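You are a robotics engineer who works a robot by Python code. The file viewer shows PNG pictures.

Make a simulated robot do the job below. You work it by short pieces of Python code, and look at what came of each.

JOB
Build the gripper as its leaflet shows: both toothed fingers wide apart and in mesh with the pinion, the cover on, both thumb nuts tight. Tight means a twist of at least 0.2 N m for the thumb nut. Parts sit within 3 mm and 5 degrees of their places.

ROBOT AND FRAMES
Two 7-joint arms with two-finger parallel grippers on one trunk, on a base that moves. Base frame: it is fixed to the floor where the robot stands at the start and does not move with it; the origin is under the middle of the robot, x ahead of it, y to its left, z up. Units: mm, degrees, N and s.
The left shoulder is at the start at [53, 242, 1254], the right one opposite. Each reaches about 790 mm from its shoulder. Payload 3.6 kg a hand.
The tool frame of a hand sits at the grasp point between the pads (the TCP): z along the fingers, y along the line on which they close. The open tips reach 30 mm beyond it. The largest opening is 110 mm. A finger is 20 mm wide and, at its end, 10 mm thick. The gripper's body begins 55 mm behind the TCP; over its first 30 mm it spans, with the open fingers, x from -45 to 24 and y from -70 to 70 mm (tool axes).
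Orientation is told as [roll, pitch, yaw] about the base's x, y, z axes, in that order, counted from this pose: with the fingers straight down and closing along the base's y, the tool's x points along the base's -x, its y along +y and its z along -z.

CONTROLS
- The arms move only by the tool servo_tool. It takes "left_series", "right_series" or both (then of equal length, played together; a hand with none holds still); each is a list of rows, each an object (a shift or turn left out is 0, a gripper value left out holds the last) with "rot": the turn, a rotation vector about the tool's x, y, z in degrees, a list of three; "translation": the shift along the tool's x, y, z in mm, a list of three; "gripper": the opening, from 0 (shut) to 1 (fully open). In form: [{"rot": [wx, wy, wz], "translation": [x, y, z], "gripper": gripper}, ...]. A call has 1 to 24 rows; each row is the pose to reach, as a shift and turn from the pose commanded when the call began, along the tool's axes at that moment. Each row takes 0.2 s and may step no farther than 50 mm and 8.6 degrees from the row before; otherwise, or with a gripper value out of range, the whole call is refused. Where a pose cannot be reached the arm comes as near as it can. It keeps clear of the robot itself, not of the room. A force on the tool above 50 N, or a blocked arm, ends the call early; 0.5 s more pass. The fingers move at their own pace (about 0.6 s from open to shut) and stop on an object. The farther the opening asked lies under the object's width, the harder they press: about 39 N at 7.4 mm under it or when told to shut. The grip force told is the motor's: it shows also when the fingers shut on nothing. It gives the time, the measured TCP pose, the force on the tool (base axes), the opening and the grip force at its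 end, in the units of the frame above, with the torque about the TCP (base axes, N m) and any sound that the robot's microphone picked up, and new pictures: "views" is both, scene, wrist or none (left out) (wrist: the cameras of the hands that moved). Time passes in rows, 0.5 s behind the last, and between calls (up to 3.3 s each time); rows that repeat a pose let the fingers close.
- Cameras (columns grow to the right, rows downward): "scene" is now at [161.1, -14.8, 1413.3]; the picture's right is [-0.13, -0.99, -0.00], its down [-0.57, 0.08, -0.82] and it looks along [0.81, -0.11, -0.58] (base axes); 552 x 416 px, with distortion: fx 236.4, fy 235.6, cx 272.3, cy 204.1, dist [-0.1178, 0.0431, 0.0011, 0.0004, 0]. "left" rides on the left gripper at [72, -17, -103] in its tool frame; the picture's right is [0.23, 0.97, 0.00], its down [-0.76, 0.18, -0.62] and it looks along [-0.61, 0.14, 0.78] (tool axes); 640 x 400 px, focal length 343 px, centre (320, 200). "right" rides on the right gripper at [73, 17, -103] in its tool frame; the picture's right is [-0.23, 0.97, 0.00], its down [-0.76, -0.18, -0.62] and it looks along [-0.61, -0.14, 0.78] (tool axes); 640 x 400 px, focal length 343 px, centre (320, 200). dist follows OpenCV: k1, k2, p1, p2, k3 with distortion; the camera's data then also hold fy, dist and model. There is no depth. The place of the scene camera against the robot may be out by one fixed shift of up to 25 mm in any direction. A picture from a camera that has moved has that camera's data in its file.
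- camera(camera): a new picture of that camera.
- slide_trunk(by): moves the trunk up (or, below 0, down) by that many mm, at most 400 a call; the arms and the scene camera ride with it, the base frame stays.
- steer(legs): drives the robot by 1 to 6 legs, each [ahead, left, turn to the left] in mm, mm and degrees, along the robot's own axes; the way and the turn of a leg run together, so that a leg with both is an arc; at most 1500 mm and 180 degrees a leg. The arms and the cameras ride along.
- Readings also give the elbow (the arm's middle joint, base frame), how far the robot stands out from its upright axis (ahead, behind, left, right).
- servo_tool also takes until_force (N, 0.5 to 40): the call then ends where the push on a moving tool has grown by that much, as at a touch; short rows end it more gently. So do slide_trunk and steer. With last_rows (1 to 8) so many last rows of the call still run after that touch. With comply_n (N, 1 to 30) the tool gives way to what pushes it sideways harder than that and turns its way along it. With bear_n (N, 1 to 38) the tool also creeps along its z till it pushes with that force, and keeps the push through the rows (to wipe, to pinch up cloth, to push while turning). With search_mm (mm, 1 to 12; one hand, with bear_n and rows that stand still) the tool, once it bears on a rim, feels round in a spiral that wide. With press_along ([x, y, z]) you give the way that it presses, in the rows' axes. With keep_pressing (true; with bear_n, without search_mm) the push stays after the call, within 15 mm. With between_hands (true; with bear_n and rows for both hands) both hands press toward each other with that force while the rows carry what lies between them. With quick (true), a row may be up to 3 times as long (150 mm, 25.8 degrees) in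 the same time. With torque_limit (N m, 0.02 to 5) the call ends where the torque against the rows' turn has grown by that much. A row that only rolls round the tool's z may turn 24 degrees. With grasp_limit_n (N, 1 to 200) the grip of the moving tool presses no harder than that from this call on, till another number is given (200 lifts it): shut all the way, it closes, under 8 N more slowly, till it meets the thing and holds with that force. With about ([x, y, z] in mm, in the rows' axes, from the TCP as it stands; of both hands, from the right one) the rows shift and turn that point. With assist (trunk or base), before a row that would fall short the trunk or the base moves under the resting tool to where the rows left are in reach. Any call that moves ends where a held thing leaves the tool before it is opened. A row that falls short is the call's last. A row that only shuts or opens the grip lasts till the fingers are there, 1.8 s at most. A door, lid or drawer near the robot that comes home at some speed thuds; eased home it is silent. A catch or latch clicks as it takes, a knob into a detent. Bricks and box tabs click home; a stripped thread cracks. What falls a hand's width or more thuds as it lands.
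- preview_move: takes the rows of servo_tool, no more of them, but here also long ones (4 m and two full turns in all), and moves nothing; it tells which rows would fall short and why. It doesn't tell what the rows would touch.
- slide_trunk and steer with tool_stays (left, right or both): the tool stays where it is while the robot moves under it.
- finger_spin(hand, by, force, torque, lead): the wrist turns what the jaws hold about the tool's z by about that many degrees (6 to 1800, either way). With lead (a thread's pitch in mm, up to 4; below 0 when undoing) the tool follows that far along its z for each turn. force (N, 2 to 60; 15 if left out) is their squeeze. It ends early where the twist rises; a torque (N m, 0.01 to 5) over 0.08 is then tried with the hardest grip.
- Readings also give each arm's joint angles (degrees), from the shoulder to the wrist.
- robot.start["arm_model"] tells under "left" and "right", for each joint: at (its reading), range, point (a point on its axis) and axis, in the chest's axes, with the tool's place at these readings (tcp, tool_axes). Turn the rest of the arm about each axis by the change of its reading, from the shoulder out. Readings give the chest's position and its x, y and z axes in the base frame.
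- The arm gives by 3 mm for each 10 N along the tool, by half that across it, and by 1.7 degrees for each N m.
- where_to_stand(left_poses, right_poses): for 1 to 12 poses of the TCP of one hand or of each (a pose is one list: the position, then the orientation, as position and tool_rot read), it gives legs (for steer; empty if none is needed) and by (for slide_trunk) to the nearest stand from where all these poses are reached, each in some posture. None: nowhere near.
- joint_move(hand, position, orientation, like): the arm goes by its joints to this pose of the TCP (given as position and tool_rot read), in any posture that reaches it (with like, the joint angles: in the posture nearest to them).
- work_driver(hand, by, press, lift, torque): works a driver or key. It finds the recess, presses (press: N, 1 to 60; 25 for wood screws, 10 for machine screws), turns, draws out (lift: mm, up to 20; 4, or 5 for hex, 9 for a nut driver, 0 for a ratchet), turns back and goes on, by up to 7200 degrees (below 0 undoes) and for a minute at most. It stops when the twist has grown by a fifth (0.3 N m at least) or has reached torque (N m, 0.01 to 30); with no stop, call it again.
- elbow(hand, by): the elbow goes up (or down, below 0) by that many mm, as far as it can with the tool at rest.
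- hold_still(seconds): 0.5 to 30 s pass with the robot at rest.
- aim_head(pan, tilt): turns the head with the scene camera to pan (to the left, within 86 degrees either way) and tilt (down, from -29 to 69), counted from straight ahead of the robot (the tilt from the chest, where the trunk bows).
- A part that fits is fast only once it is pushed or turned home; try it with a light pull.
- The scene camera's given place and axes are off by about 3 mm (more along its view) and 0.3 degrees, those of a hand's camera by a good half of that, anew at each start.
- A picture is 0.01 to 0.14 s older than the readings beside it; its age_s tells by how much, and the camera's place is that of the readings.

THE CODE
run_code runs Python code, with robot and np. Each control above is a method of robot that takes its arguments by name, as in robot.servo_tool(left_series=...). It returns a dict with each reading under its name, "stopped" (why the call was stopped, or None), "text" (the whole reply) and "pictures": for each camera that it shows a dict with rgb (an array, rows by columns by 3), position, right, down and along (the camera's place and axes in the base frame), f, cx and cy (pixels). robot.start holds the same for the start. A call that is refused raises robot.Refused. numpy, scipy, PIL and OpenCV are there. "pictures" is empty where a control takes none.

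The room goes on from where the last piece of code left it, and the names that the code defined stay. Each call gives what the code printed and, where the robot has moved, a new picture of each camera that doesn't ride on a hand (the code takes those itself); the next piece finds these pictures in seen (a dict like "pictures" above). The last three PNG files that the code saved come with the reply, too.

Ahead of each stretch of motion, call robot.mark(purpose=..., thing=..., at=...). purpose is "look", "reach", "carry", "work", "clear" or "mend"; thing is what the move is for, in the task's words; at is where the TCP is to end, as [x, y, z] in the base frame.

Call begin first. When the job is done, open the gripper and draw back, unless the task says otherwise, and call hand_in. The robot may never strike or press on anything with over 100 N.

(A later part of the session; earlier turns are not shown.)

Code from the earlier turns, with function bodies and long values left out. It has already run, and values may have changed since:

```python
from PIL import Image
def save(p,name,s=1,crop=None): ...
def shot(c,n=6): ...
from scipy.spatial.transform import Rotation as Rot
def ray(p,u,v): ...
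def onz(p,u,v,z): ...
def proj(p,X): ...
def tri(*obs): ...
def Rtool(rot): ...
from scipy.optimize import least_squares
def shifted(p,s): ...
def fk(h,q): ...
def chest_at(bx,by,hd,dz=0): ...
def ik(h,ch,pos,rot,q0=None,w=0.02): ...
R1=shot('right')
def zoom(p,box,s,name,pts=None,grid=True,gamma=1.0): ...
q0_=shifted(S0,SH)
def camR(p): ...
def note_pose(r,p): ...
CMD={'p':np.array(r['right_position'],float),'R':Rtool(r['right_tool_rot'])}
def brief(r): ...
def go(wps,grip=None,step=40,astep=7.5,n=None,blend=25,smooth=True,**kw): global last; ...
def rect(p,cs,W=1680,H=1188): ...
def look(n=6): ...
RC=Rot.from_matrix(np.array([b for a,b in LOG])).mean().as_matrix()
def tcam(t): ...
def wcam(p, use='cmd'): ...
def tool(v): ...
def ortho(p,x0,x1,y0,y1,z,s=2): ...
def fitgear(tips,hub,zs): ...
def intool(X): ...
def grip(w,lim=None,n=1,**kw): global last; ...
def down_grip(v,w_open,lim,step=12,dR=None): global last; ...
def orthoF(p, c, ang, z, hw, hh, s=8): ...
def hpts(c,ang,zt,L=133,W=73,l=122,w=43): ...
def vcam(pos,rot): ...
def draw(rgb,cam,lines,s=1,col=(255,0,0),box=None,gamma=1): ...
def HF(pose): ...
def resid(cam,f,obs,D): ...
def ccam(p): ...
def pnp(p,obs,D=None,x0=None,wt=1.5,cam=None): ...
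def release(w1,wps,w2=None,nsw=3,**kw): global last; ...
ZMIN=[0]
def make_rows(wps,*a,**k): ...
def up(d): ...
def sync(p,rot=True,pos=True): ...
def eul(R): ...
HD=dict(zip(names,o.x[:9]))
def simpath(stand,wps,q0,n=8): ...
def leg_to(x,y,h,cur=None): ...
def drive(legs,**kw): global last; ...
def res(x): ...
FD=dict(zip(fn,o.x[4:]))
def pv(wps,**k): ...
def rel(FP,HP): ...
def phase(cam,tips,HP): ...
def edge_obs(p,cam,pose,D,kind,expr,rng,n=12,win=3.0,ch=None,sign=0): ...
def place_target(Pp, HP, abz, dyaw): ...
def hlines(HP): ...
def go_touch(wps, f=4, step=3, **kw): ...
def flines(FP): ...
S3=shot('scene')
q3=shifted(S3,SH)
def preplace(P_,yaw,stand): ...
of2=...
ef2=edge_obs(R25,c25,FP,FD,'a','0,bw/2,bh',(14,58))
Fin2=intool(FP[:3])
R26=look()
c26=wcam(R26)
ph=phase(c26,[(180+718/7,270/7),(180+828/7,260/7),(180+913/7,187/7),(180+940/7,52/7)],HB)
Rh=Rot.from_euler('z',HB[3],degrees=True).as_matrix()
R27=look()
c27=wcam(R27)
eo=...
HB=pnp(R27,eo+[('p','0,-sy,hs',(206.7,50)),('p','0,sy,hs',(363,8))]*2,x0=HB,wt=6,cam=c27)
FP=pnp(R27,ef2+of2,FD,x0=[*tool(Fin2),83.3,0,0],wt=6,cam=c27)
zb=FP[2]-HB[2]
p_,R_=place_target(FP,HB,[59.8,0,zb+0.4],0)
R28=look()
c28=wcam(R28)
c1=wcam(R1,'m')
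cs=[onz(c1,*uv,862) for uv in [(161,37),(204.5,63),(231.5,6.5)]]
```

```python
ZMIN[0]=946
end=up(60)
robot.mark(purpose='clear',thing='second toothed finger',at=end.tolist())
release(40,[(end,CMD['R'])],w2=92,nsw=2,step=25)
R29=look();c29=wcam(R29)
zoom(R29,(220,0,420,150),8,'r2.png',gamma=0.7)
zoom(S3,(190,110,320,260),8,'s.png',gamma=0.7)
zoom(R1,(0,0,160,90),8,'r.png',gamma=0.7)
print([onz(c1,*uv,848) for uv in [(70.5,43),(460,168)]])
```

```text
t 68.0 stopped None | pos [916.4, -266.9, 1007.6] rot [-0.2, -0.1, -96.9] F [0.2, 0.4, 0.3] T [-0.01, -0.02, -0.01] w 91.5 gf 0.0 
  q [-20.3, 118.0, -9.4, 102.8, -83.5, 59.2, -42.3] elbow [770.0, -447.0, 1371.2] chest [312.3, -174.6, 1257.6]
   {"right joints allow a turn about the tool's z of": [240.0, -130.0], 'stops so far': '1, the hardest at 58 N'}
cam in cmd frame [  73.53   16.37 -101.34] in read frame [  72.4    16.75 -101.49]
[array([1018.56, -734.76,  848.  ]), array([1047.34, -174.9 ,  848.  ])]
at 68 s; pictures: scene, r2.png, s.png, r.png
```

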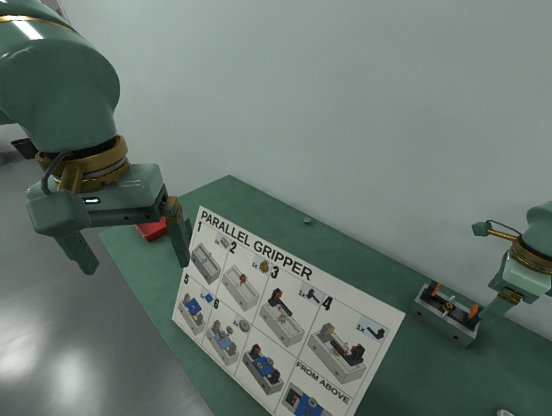

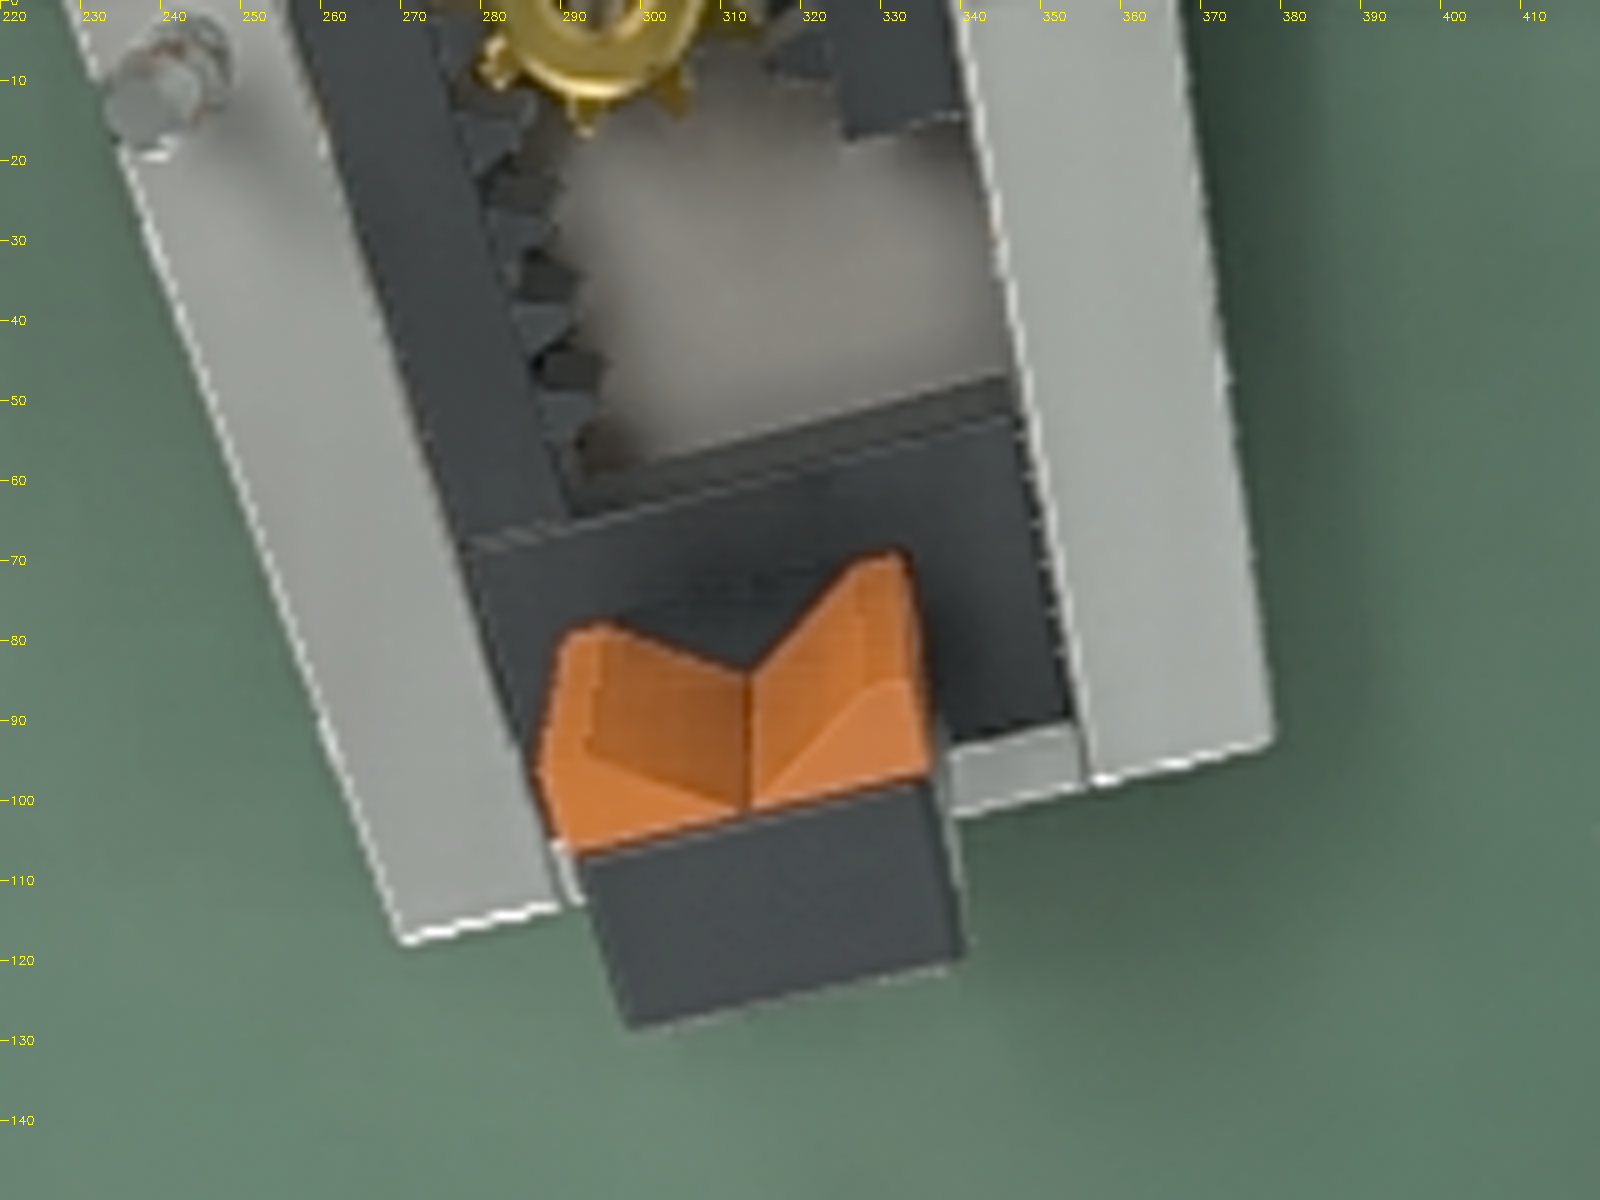

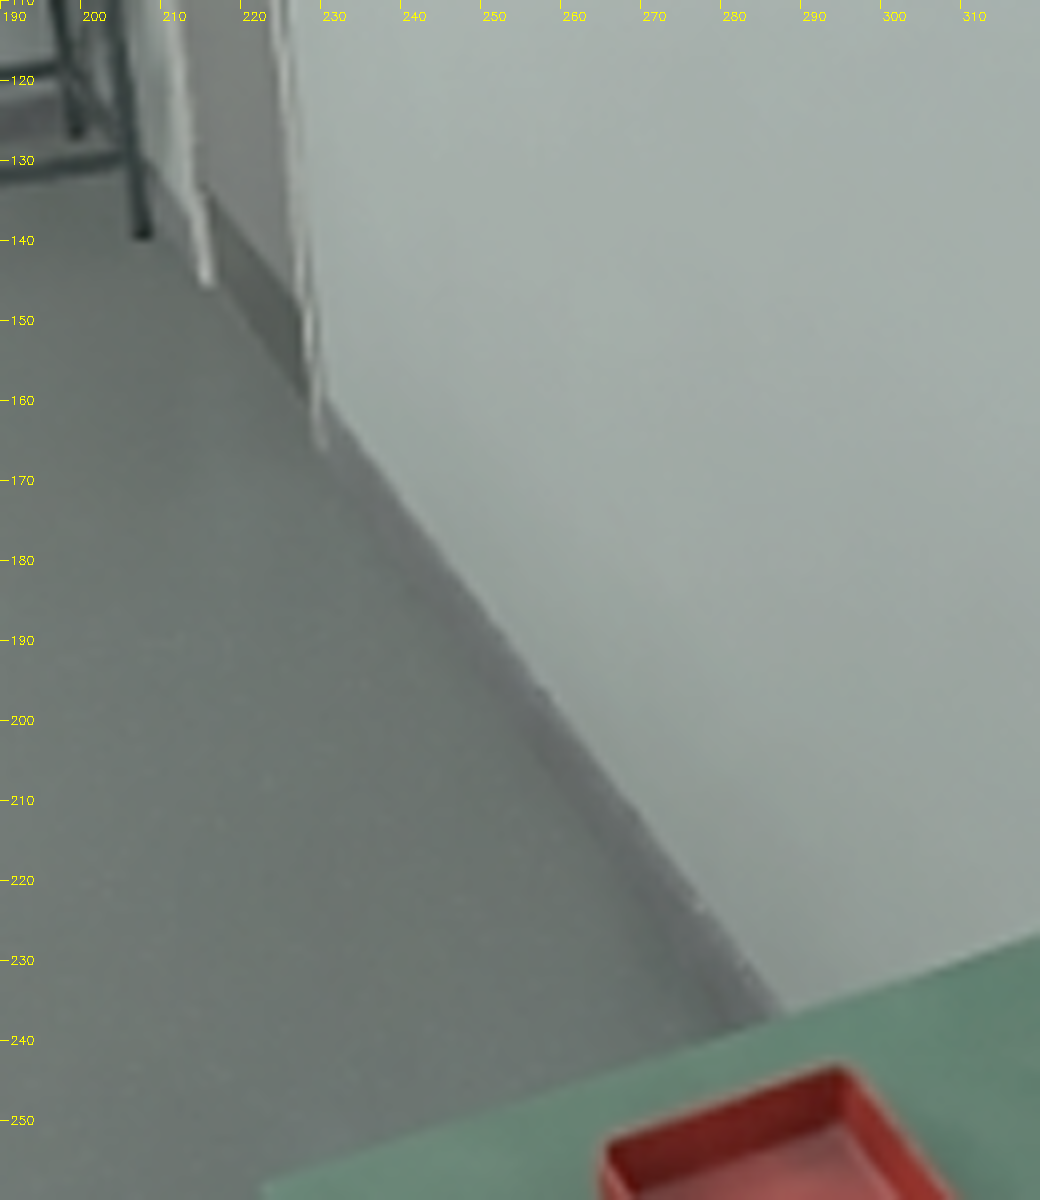

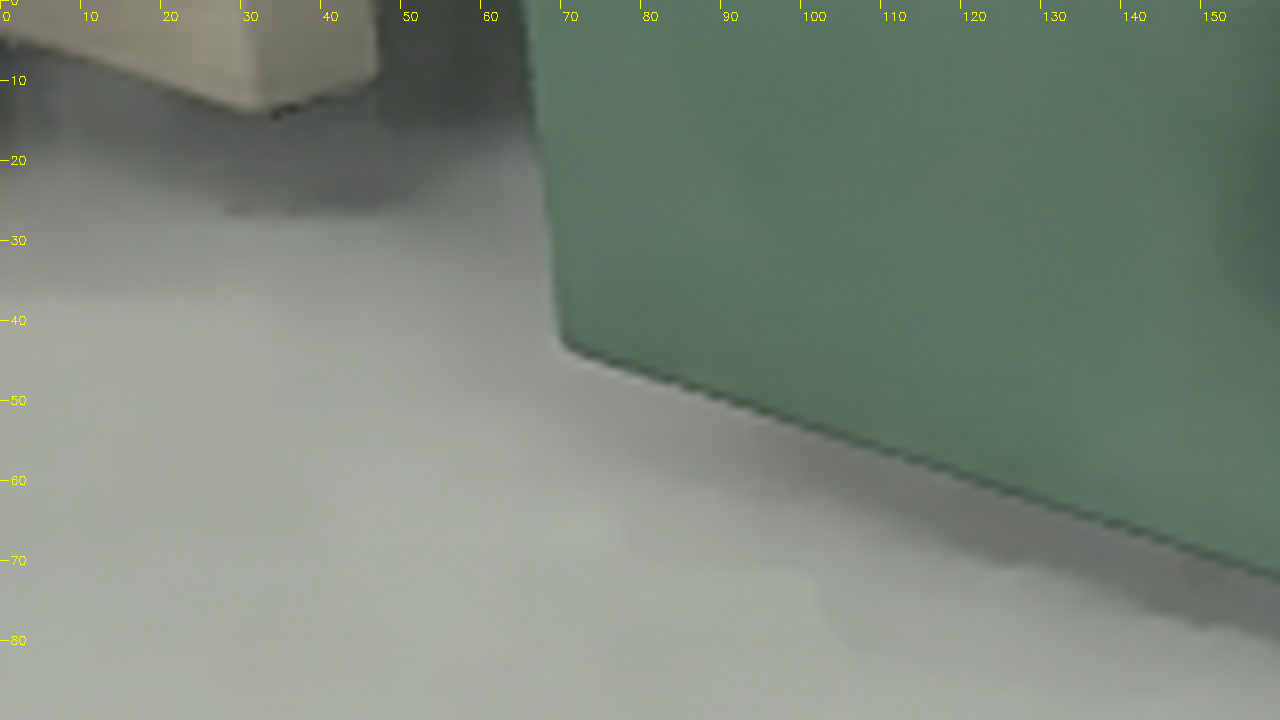

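```python
eo=edge_obs(R29,c29,HB,HD,'a','0,-W/2,0',(16,62))+edge_obs(R29,c29,HB,HD,'a','0,W/2,0',(16,62))+edge_obs(R29,c29,HB,HD,'b','L/2,0,0',(25,34),3)+edge_obs(R29,c29,HB,HD,'b','L/2,0,0',(-34,-25),3)
HB=pnp(R29,eo+[('p','0,-sy,hs',(237.3,13.8))],x0=HB,wt=6,cam=c29)
def inH(cam,uv,z,HH):
    return Rot.from_euler('z',HH[3],degrees=True).as_matrix().T@(onz(cam,*uv,HH[2]+z)-HH[:3])
print('A tip',inH(c29,(325.6,17.6),-.6,HB),inH(c29,(339.5,14.6),-.6,HB),'B front',inH(c29,(320,58.5),-.6,HB),'end wall',inH(c29,(346,91.8),0,HB))
for z in (0,):
    a=onz(q3,230,166.5,z);b=onz(q3,281,239,z);print('floor line',a,b,'table line there',[1047.3+0.053*(p[1]+175) for p in (a,b)])
for z in (80,100):
    a=onz(q3,231,159.5,z);b=onz(q3,288,236.5,z);print('skirting',z,a,b,[1047.3+0.053*(p[1]+175) for p in (a,b)])
print('bench corner',tri((c1,32,14),(q0_,409.5,197.5)))
ZMIN[0]=880
pv([([935,-545,965],[0,0,251.4]),([946,-585,915],[0,0,251.4]),([946,-585,885],[0,0,251.4])])
```

```text
pose [ 922.44 -219.86  897.62  263.49   -0.01    0.  ] rms 0.11 [ 0.   0.  -0.1 -0.  -0.  -0.   0.1 -0.   0.4  0.1  0.1  0.1 -0.2  0.
 -0.1 -0.   0.1 -0.1  0.1  0.  -0.1 -0.   0.1 -0.  -0.1 -0.1 -0.2  0.1
 -0.   0.1 -0.2 -0.1 -0.1  0. ]
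A tip [15.87 13.05 -0.6 ] [16.21 20.95 -0.6 ] B front [36.66  4.82 -0.6 ] end wall [60.23 16.21  0.  ]
floor line [1215.55 3094.86    0.  ] [1134.52 1550.09    0.  ] table line there [np.float64(1220.6024329177944), np.float64(1138.729769430415)]
skirting 80 [1251.3  3133.46   80.  ] [1156.95 1476.7    80.  ] [np.float64(1222.6481549660082), np.float64(1134.8398354911974)]
skirting 100 [1238.23 3090.42  100.  ] [1145.29 1458.61  100.  ] [np.float64(1220.3673032443673), np.float64(1133.8810866103956)]
bench corner (array([1023.04, -815.31,  780.74]), [3.1, 3.1])
11 every row is in reach
at 68 s; pictures: scene
```

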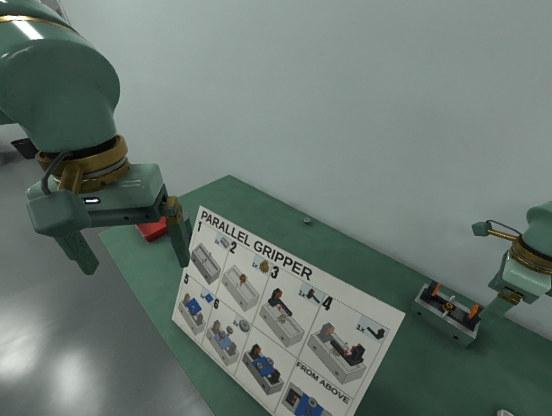

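```python
robot.mark(purpose='reach',thing='cover',at=[946,-585,888])
r=go([([915,-400,1000],[0,0,256]),([922,-548,955],[0,0,251.4])],grip=94)
R30=look();c30=wcam(R30);print(eul(camR(R30)@RC.T))
save(R30,'r.png',2);zoom(R30,(240,60,440,210),8,'r2.png',gamma=0.7)
```

```text
t 70.2 stopped None | pos [920.2, -548.0, 954.9] rot [0.0, 0.3, -108.3] F [0.0, 0.1, -0.5] T [-0.01, -0.02, 0.0] w 94.7 gf 0.0 
  q [21.0, 112.5, -75.5, 83.6, -59.0, 48.3, -82.0] elbow [715.8, -534.2, 1346.8] chest [312.2, -174.7, 1257.6]
   {"right joints allow a turn about the tool's z of": [330.0, -90.0], 'stops so far': '1, the hardest at 58 N'}
cam in cmd frame [  71.36   15.76 -102.6 ] in read frame [  72.37   17.85 -102.32]
[  -0.04    0.31 -108.4 ]
at 70 s; pictures: scene, r.png, r2.png
```

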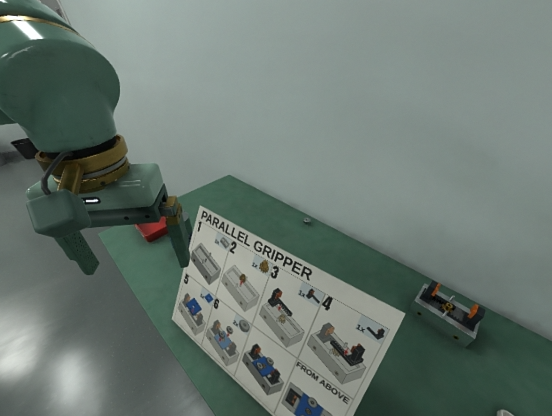

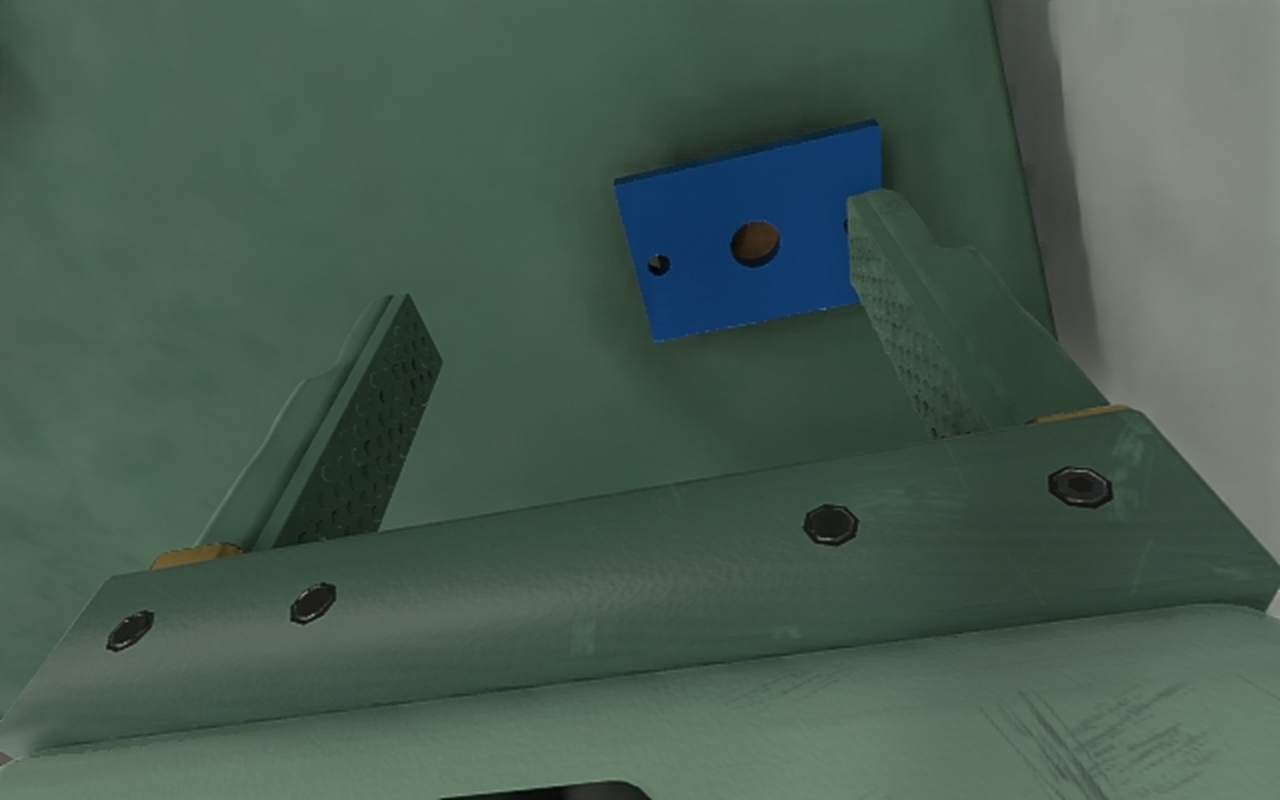

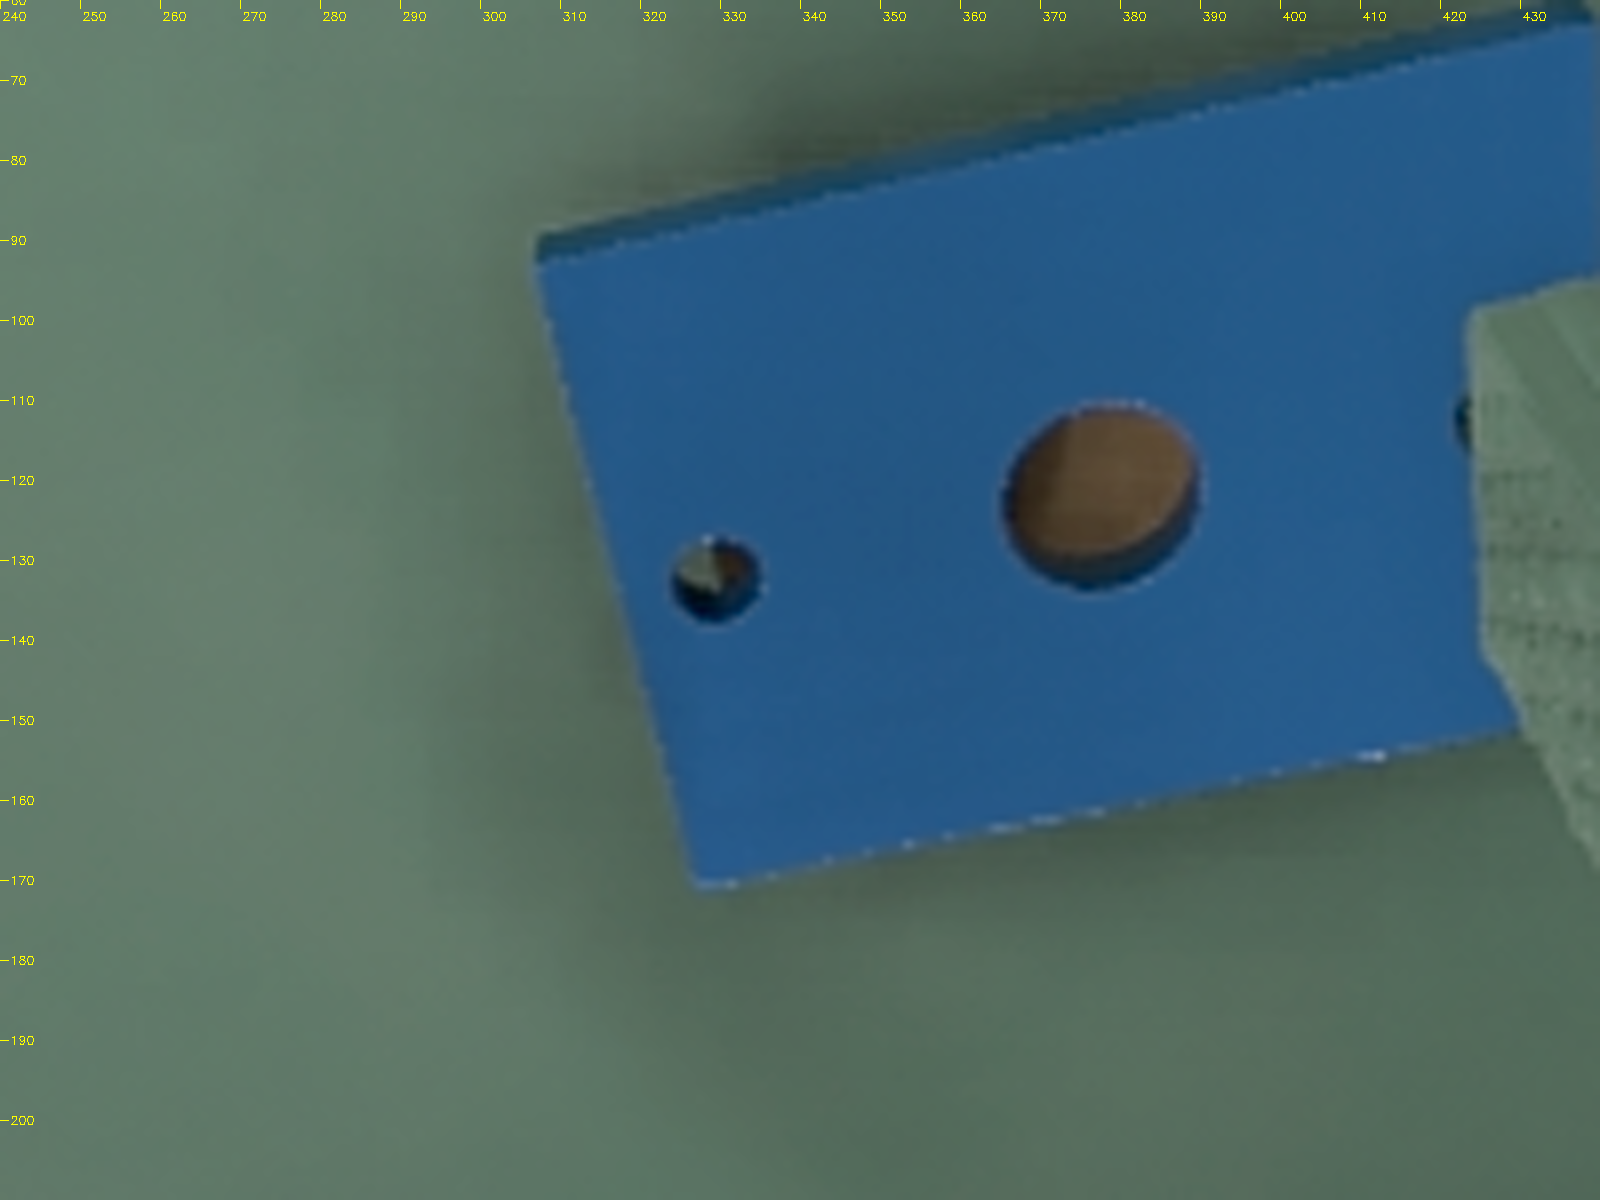

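```python
cn=['cw','cl','ct']
o30=[('p','-cw/2,-cl/2,0',(306.5,93)),('p','-cw/2,-cl/2,-ct',(307,89.2)),('p','cw/2,-cl/2,0',(327,171.5)),('p','-cw/2,cl/2,0',(440,62.7)),('b','cw/2,0,0',(430,151.5)),('p','0,0,0',(377.6,122.3)),('p','0,-sy,0',(329.5,132.6)),('a','0,cl/2,0',(441.2,93))]
def res(x):
    D=dict(zip(cn,x[4:]),sy=HD['sy']);return resid(c30,HF(x[:4]),o30,D)+[(D['cl']-73.8)*1]
o=least_squares(res,[947,-585,865,251,54,74,4]);CP=o.x[:4].copy();CD=dict(zip(cn,o.x[4:]),sy=HD['sy']);print(o.x,np.round(o.fun,1))
print('hole d',np.linalg.norm(onz(c30,323.7,132.6,CP[2])-onz(c30,335.3,132.6,CP[2])),np.linalg.norm(onz(c30,365.2,123.5,CP[2])-onz(c30,390,121,CP[2])))
print('table edge',onz(c30,495,0,848),onz(c30,528,165,848))
```

```text
[ 944.97 -581.53  869.81  251.5    54.34   73.9     5.85] [ 0.1 -0.  -0.1 -0.   0.1 -0.2  0.4 -0.2  0.1  0.1  0.3 -0.1  0.1 -0.4
  0.1]
hole d 7.078033747106876 14.742329226154444
table edge [1027.57 -560.78  848.  ] [1021.47 -679.83  848.  ]
at 70 s; pictures: none, as the robot has not moved
```

```python
r=go([([CP[0],CP[1],910],[0,0,CP[3]])],grip=88,step=12)
R31=look();c31=wcam(R31);print(eul(camR(R31)@RC.T))
def clines(CP):
    f=HF(CP);a=CD['cw']/2;b=CD['cl']/2;t=np.linspace(0,2*np.pi,25)
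    return [f([[-a,-b,0],[a,-b,0],[a,b,0],[-a,b,0],[-a,-b,0]]),f([[-a,-b,-CD['ct']],[-a,b,-CD['ct']]])]+[f(np.c_[r_*np.cos(t),y+r_*np.sin(t),0*t]) for y,r_ in ((0,7.5),(CD['sy'],3.5),(-CD['sy'],3.5))]
Image.fromarray(draw(R31['rgb'],c31,clines(CP),7,box=(190,50,430,220),gamma=0.7)).save('r2.png')
```

```text
t 72.0 stopped None | pos [944.2, -581.1, 909.5] rot [0.1, 0.2, -108.3] F [-0.1, 0.2, 0.8] T [0.02, 0.0, -0.05] w 87.5 gf 0.0 
  q [22.4, 101.7, -79.1, 66.8, -55.4, 51.3, -92.1] elbow [730.9, -537.8, 1291.9] chest [312.3, -174.8, 1257.6]
   {"right joints allow a turn about the tool's z of": [310.0, -80.0], 'stops so far': '1, the hardest at 58 N'}
cam in cmd frame [  72.57   15.4  -101.5 ] in read frame [  72.7    16.7  -101.72]
[   0.03    0.11 -108.49]
at 72 s; pictures: scene, r2.png
```

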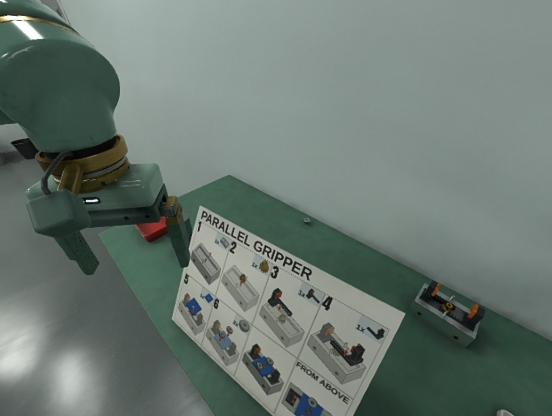

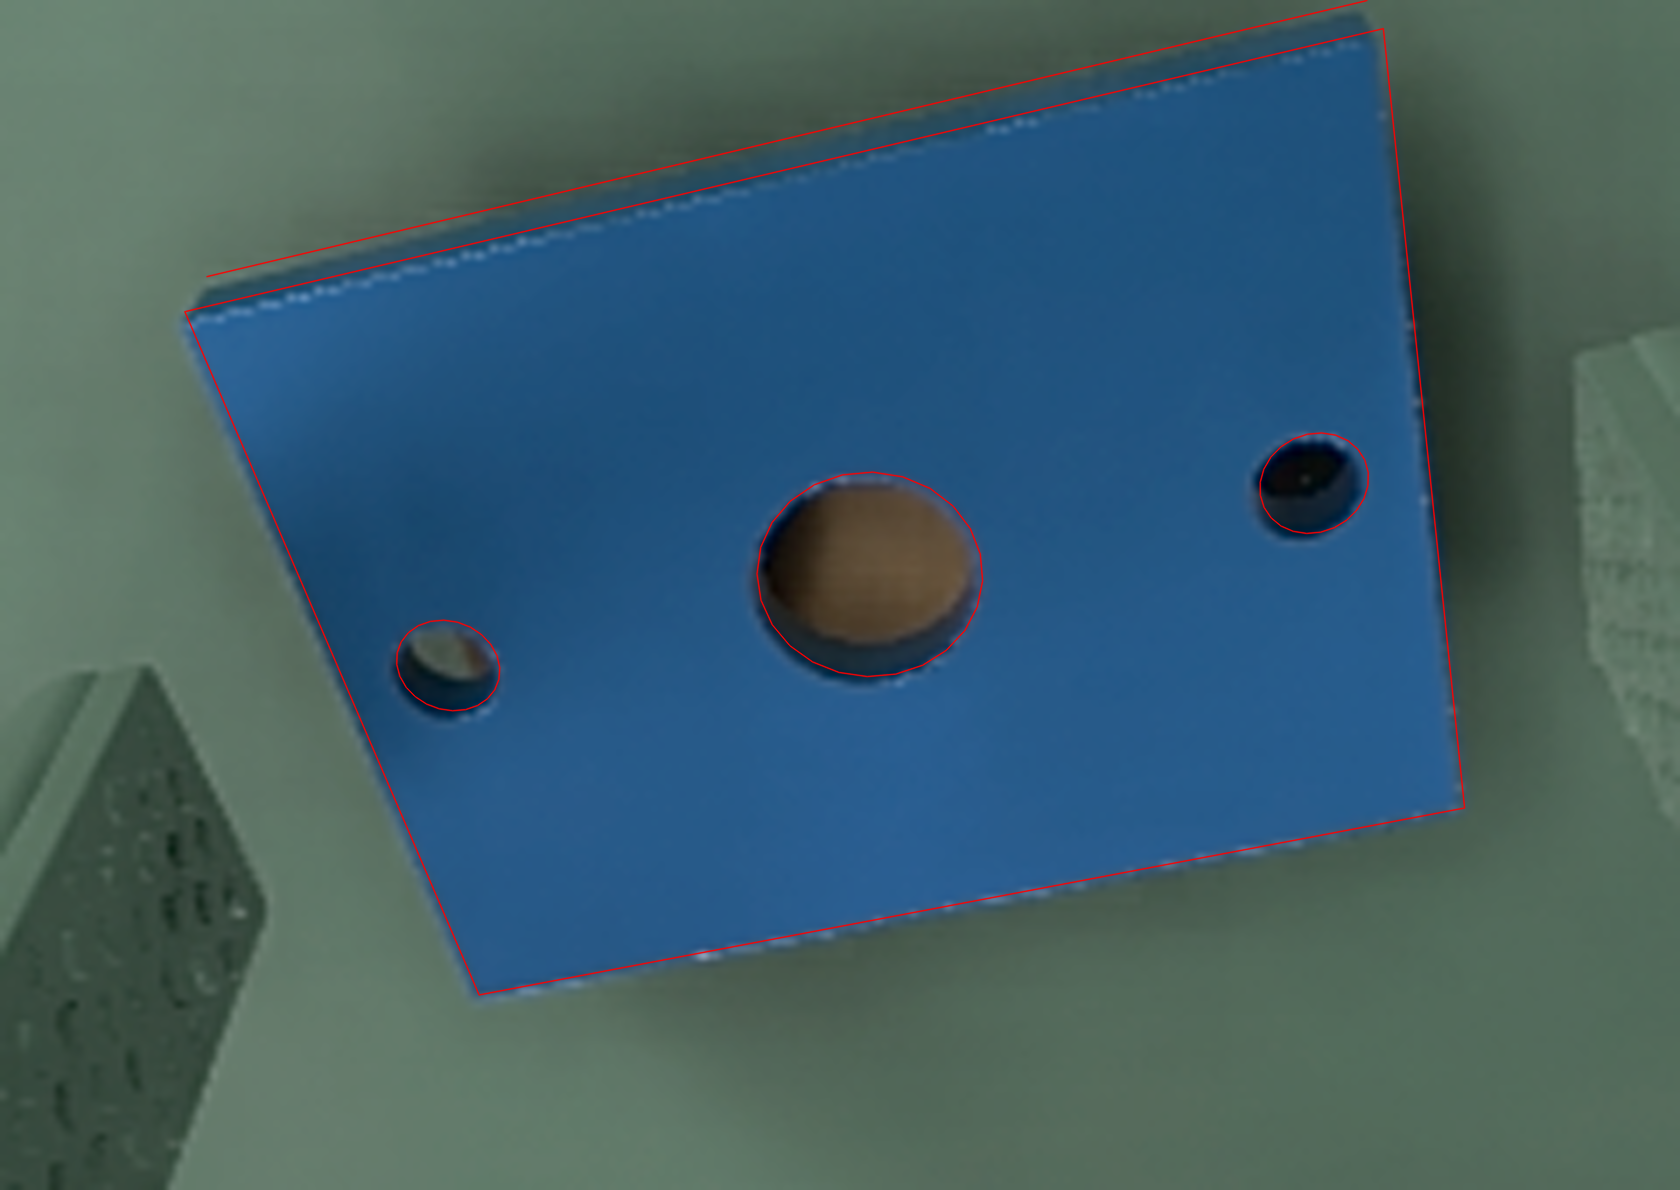

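```python
Z=lambda X,Y,x0=190,y0=50,s=7:(x0+X/s,y0+Y/s)
o31=[('p','-cw/2,-cl/2,0',Z(181,323)),('p','-cw/2,-cl/2,-ct',Z(203,289)),('p','cw/2,-cl/2,0',Z(475,1002)),('p','-cw/2,cl/2,0',Z(1378,39)),('p','cw/2,cl/2,0',Z(1463,812)),('p','0,0,0',Z(865,583)),('p','0,-sy,0',Z(446,673)),('p','0,sy,0',Z(1307,490))]
CP=pnp(R31,o31,CD,x0=[*CP[:4],0,0],wt=4,cam=c31);v=intool(CP[:3]);print(v)
down_grip([v[0],v[1],v[2]-24.2],85,30,step=8)
R32=look();c32=wcam(R32)
zoom(R32,(190,60,430,230),7,'r2.png',gamma=0.7)
```

```text
pose [ 944.45 -581.83  869.88  251.65   -0.01    0.01] rms 0.20 [ 0.  -0.1 -0.  -0.3  0.3 -0.  -0.3 -0.3 -0.3  0.2  0.1  0.3 -0.1  0.2
  0.3  0.1 -0.   0.1]
[-0.45 -0.39 40.12]
t 73.8 stopped None | pos [943.6, -582.9, 893.5] rot [0.1, 0.1, -108.4] F [0.3, -0.7, -0.4] T [-0.01, 0.0, 0.03] w 73.7 gf 27.6 
  q [22.3, 99.3, -79.8, 64.6, -54.6, 50.5, -92.8] elbow [735.6, -536.0, 1279.1] chest [312.3, -174.8, 1257.6]
   {'left_mean force': [0.12, -0.13, 0.01], 'right_mean force': [-0.16, 0.21, 0.09], "right joints allow a turn about the tool's z of": [310.0, -80.0], 'stops so far': '1, the hardest at 58 N'}
cam in cmd frame [  71.31   17.63 -102.02] in read frame [  72.74   18.41 -102.44]
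at 74 s; pictures: scene, r2.png
```

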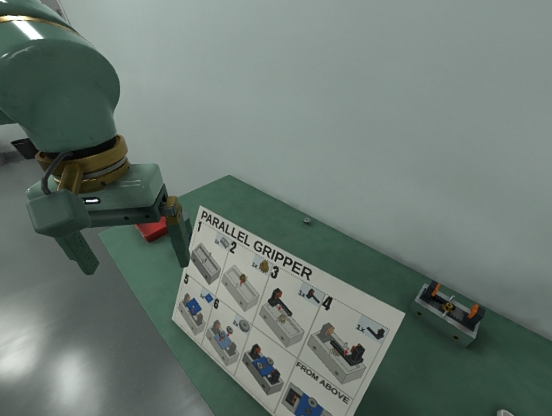

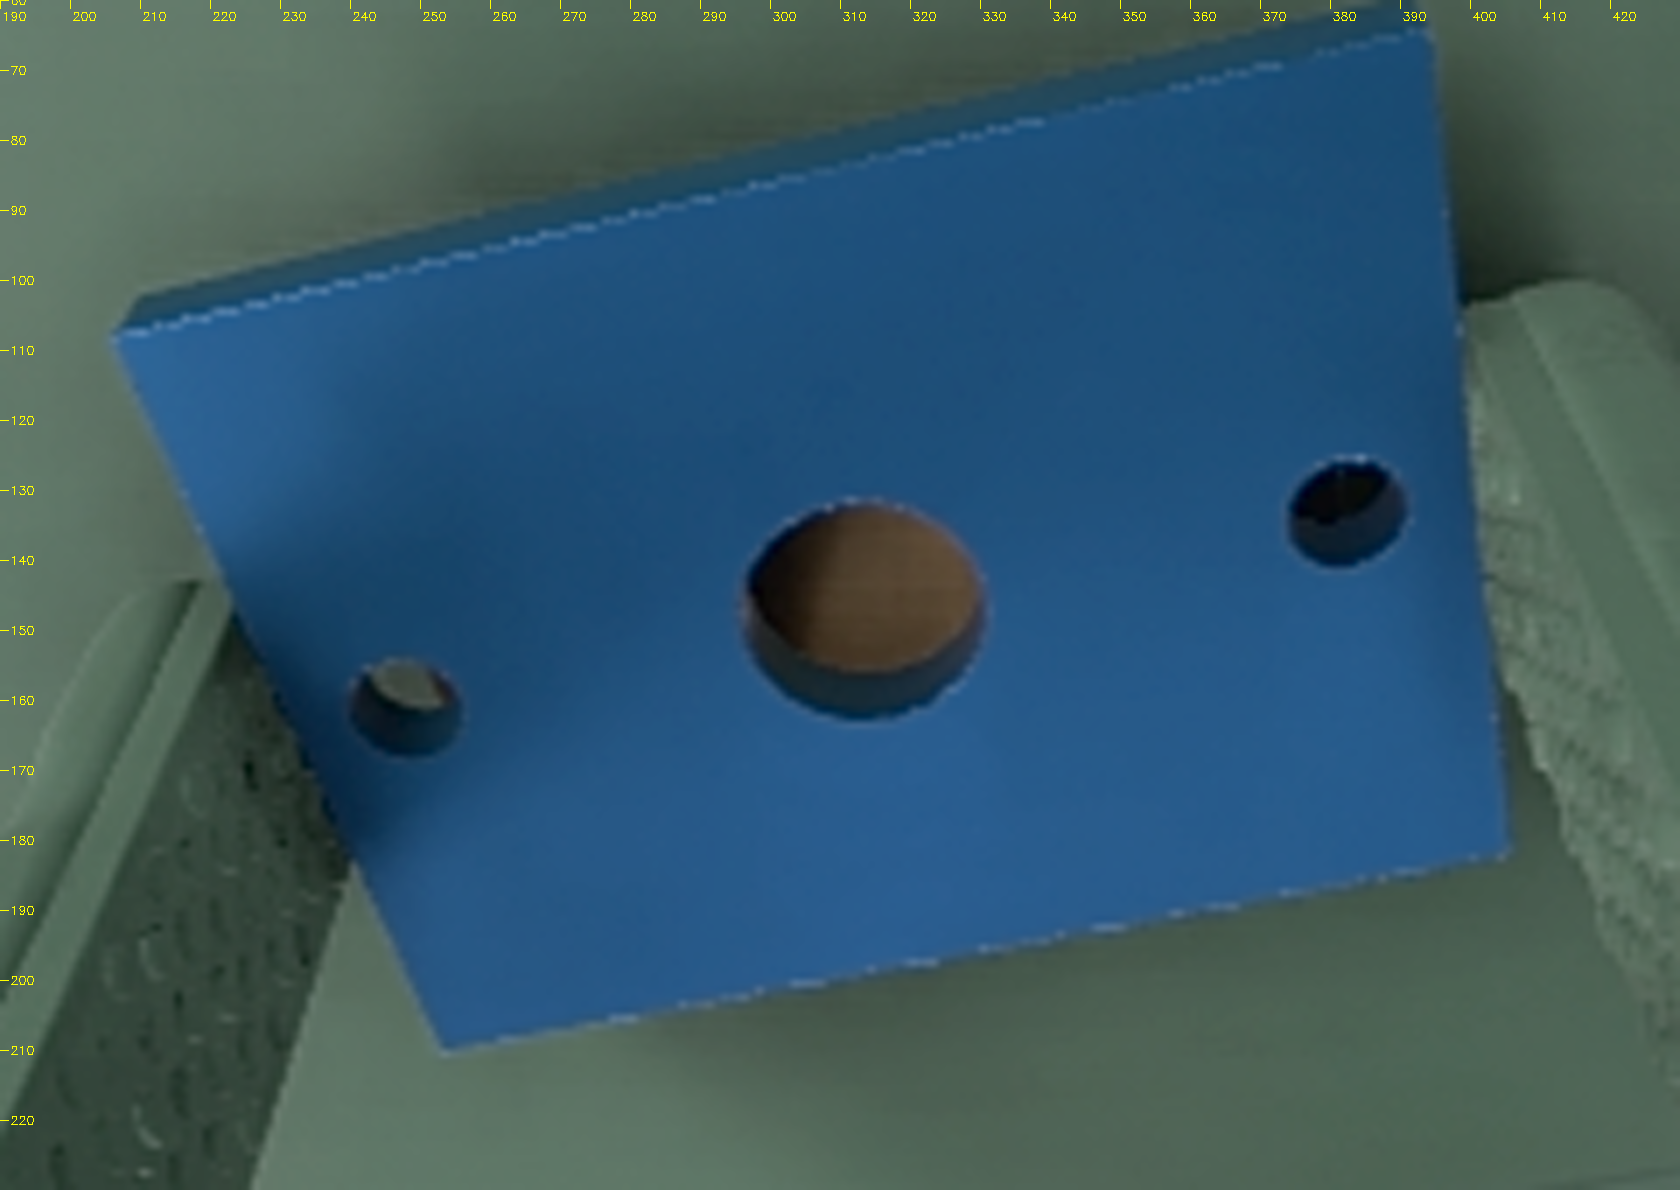

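```python
Z2=lambda X,Y:Z(X,Y,190,60)
oc=[('p','-cw/2,-cl/2,0',Z2(111,338)),('p','-cw/2,-cl/2,-ct',Z2(136,297)),('p','cw/2,-cl/2,0',Z2(442,1054)),('p','-cw/2,cl/2,0',Z2(1433,27)),('p','cw/2,cl/2,0',Z2(1511,854)),('p','0,0,0',Z2(866,613)),('p','0,-sy,0',Z2(406,708)),('p','0,sy,0',Z2(1347,514))]
CP=pnp(R32,oc,CD,x0=CP,wt=4,cam=c32);Cin=intool(CP[:3]);print(Cin,CP[3]-eul(CMD['R'])[2]-360)
robot.mark(purpose='carry',thing='cover',at=[float(HB[0]),float(HB[1]),927])
ZMIN[0]=915
t1=HF(HB[:4])([25,0,0])
wps=[(up(35)+[-4,0,0],CMD['R']),([915,-450,995],[0,0,258]),([t1[0],t1[1],992],[0,0,263.4])]
if pv(wps):
    r=go(wps)
    R33=look();c33=wcam(R33);print(eul(camR(R33)@RC.T))
    zoom(R33,(190,0,430,220),7,'r2.png',gamma=0.7,pts=[uv for k,e,uv in oc])
```

```text
pose [ 944.9  -580.93  870.    251.69   -0.03    0.03] rms 0.27 [-0.  -0.3  0.1 -0.4  0.4 -0.1 -0.5 -0.2 -0.1  0.2 -0.2  0.4  0.   0.4
  0.4  0.1 -0.1  0.1]
[ 1.    0.14 24.08] 0.1935540186967728
12 every row is in reach
t 76.7 stopped None | pos [917.5, -244.2, 992.3] rot [-0.1, -0.1, -96.5] F [0.3, -0.8, -0.5] T [-0.02, -0.02, 0.02] w 73.7 gf 27.9 
  q [-29.8, 115.8, 1.8, 100.9, -88.7, 61.5, -38.9] elbow [782.5, -433.5, 1349.2] chest [312.2, -174.7, 1257.6]
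   {"right joints allow a turn about the tool's z of": [210.0, -130.0], 'stops so far': '1, the hardest at 58 N'}
cam in cmd frame [  72.24   16.2  -101.9 ] in read frame [  71.78   18.3  -101.76]
[  0.05  -0.18 -96.66]
at 77 s; pictures: scene, r2.png
```

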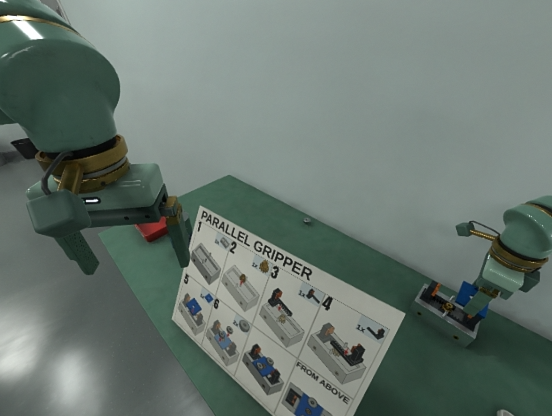

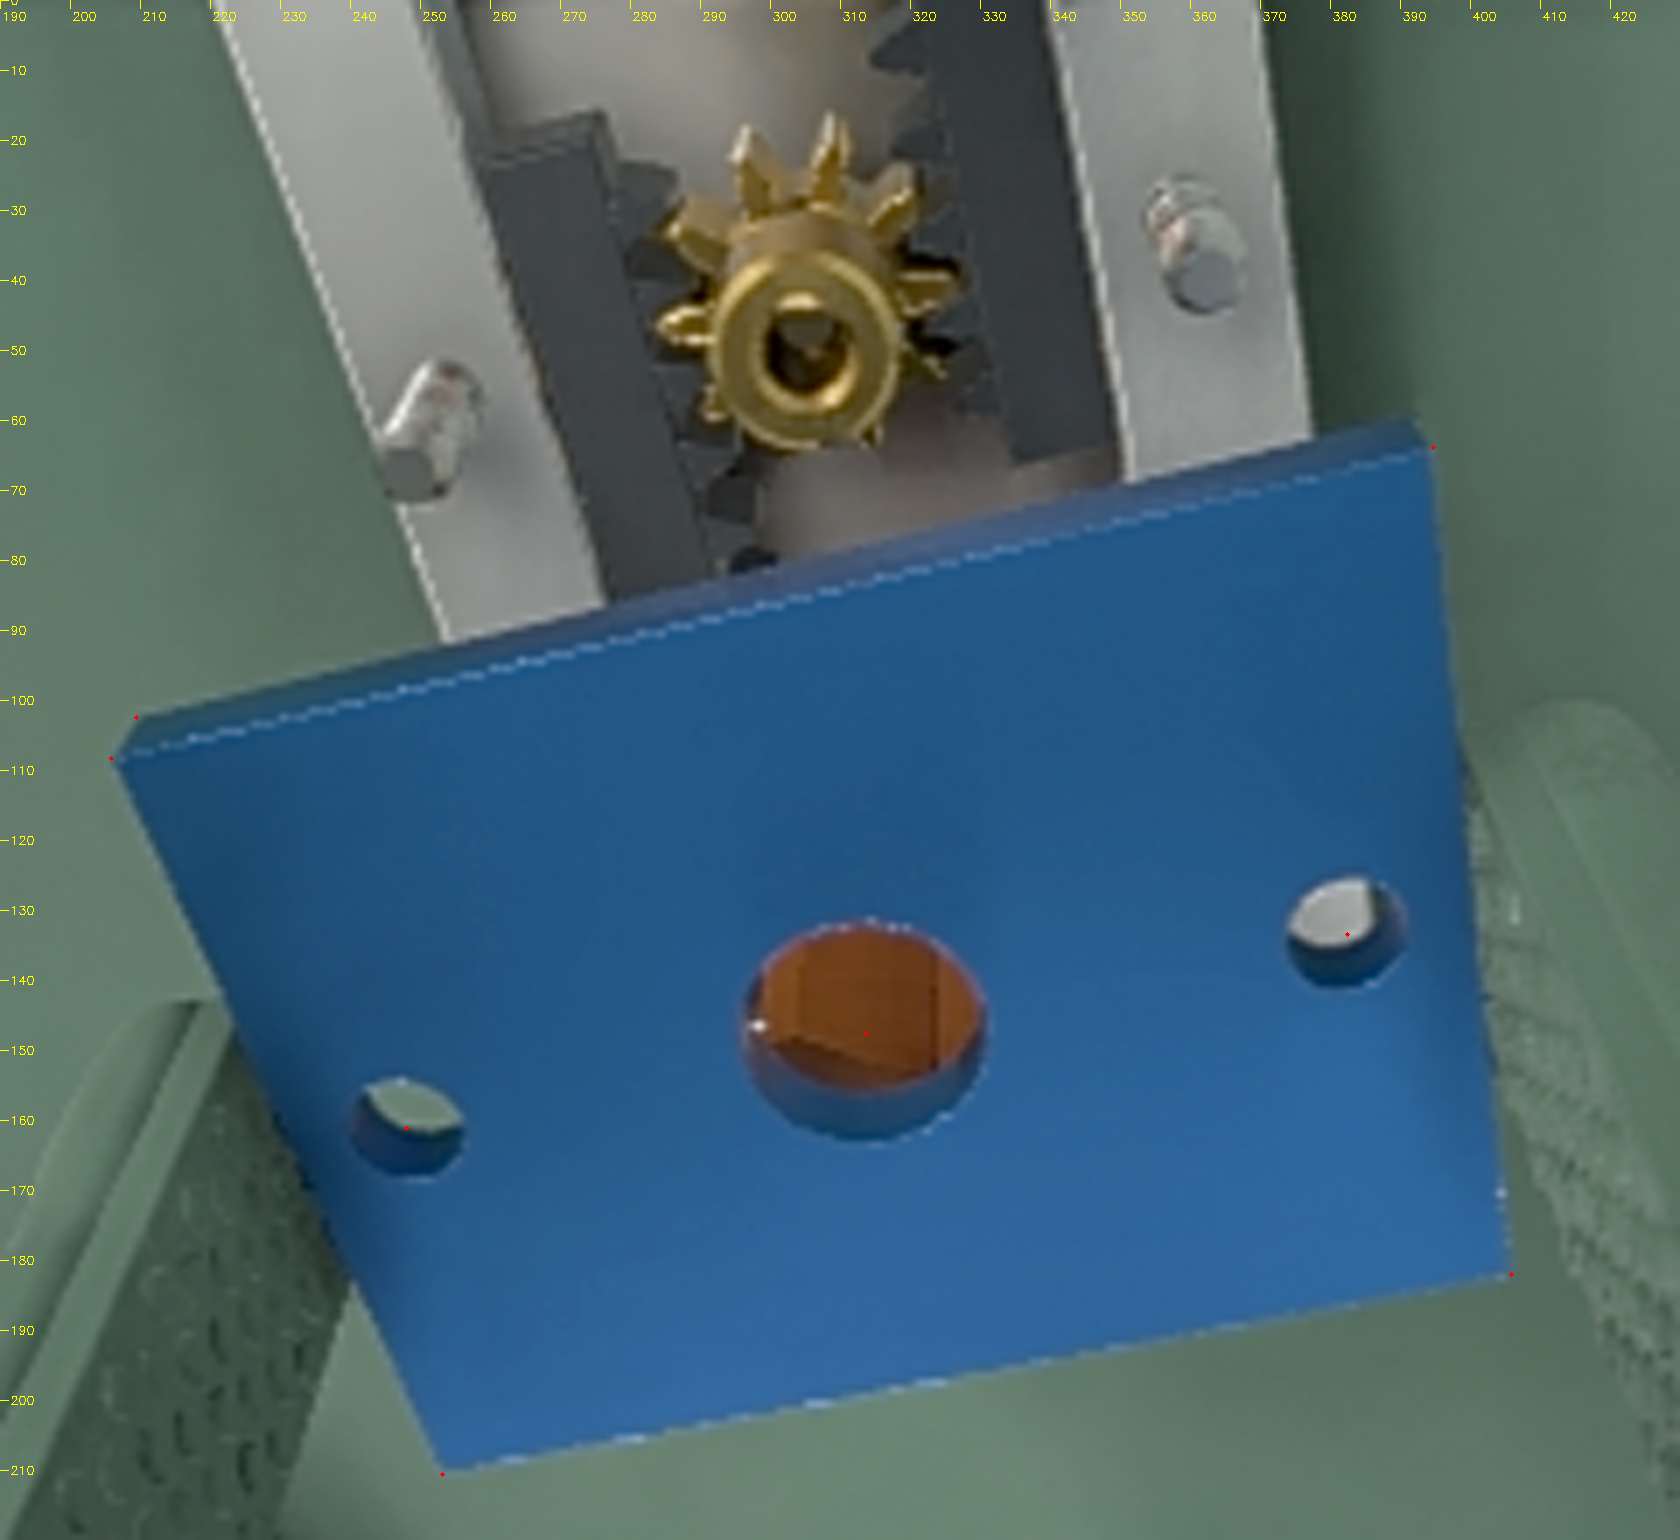

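```python
eo=edge_obs(R33,c33,HB,HD,'a','0,-W/2,0',(-24,18))+edge_obs(R33,c33,HB,HD,'a','0,W/2,0',(-10,18))
HB=pnp(R33,eo+[('p','0,-sy,hs',(248.4,67.2)),('p','0,sy,hs',(362.3,40))]*3,x0=HB,wt=6,cam=c33)
CP=pnp(R33,oc,CD,x0=[*tool(Cin),263.5,0,0],wt=4,cam=c33)
print('B tip',inH(c33,(274.5,19.6),-.6,HB),'A tip',inH(c33,(334.8,66.2),-.6,HB))
dy=HB[3]-CP[3];p_,R_=place_target(CP,HB,[0,0,HD['hs']+5.9+2.5],dy);print(dy,p_,p_-CMD['p'])
ZMIN[0]=945
assert abs(dy)<1 and 946<p_[2]<953
r=go([(np.r_[p_[:2],984],R_),(p_,R_)],step=11,blend=5)
R34=look();c34=wcam(R34);print(eul(camR(R34)@RC.T))
Image.fromarray(draw(R34['rgb'],c34,hlines(HB),7,box=(180,0,420,220),gamma=0.7)).save('r2.png')
zoom(R34,(180,0,420,220),7,'r.png',gamma=0.7)
```

```text
pose [ 923.14 -219.49  896.95  263.18    0.04    0.  ] rms 0.21 [ 0.2  0.1 -0.   0.  -0.   0.  -0.  -0.1 -0.1  0.  -0.  -0.1  0.1  0.
 -0.1 -0.  -0.2 -0.2 -0.2 -0.3 -0.3 -0.2 -0.3 -0.1 -0.   0.1  0.5 -0.2
 -0.   0.1  0.5 -0.2 -0.   0.1  0.5 -0.2  0.2  0. ]
pose [ 919.84 -243.75  967.93  263.54   -0.04    0.02] rms 0.27 [-0.1 -0.3  0.1 -0.4  0.5 -0.2 -0.4 -0.2 -0.1  0.2 -0.2  0.4  0.   0.4
  0.4  0.2 -0.1  0.1]
B tip [-14.96 -12.98  -0.6 ] A tip [15.5  13.19 -0.6 ]
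-0.36491085688766134 [ 922.89 -220.44  948.63] [  3.29  24.26 -43.37]
t 78.8 stopped None | pos [921.8, -221.0, 948.3] rot [0.3, 0.0, -97.1] F [0.2, 0.3, -0.9] T [0.02, 0.01, 0.0] w 73.7 gf 28.1 
  q [-46.4, 119.2, 11.3, 96.2, -86.0, 53.8, -34.0] elbow [800.2, -402.1, 1329.9] chest [312.3, -174.6, 1257.6]
   {"right joints allow a turn about the tool's z of": [210.0, -130.0], 'stops so far': '1, the hardest at 58 N'}
cam in cmd frame [  72.14   15.38 -102.27] in read frame [  72.86   16.76 -102.51]
[  0.23   0.04 -97.21]
at 79 s; pictures: scene, r2.png, r.png
```

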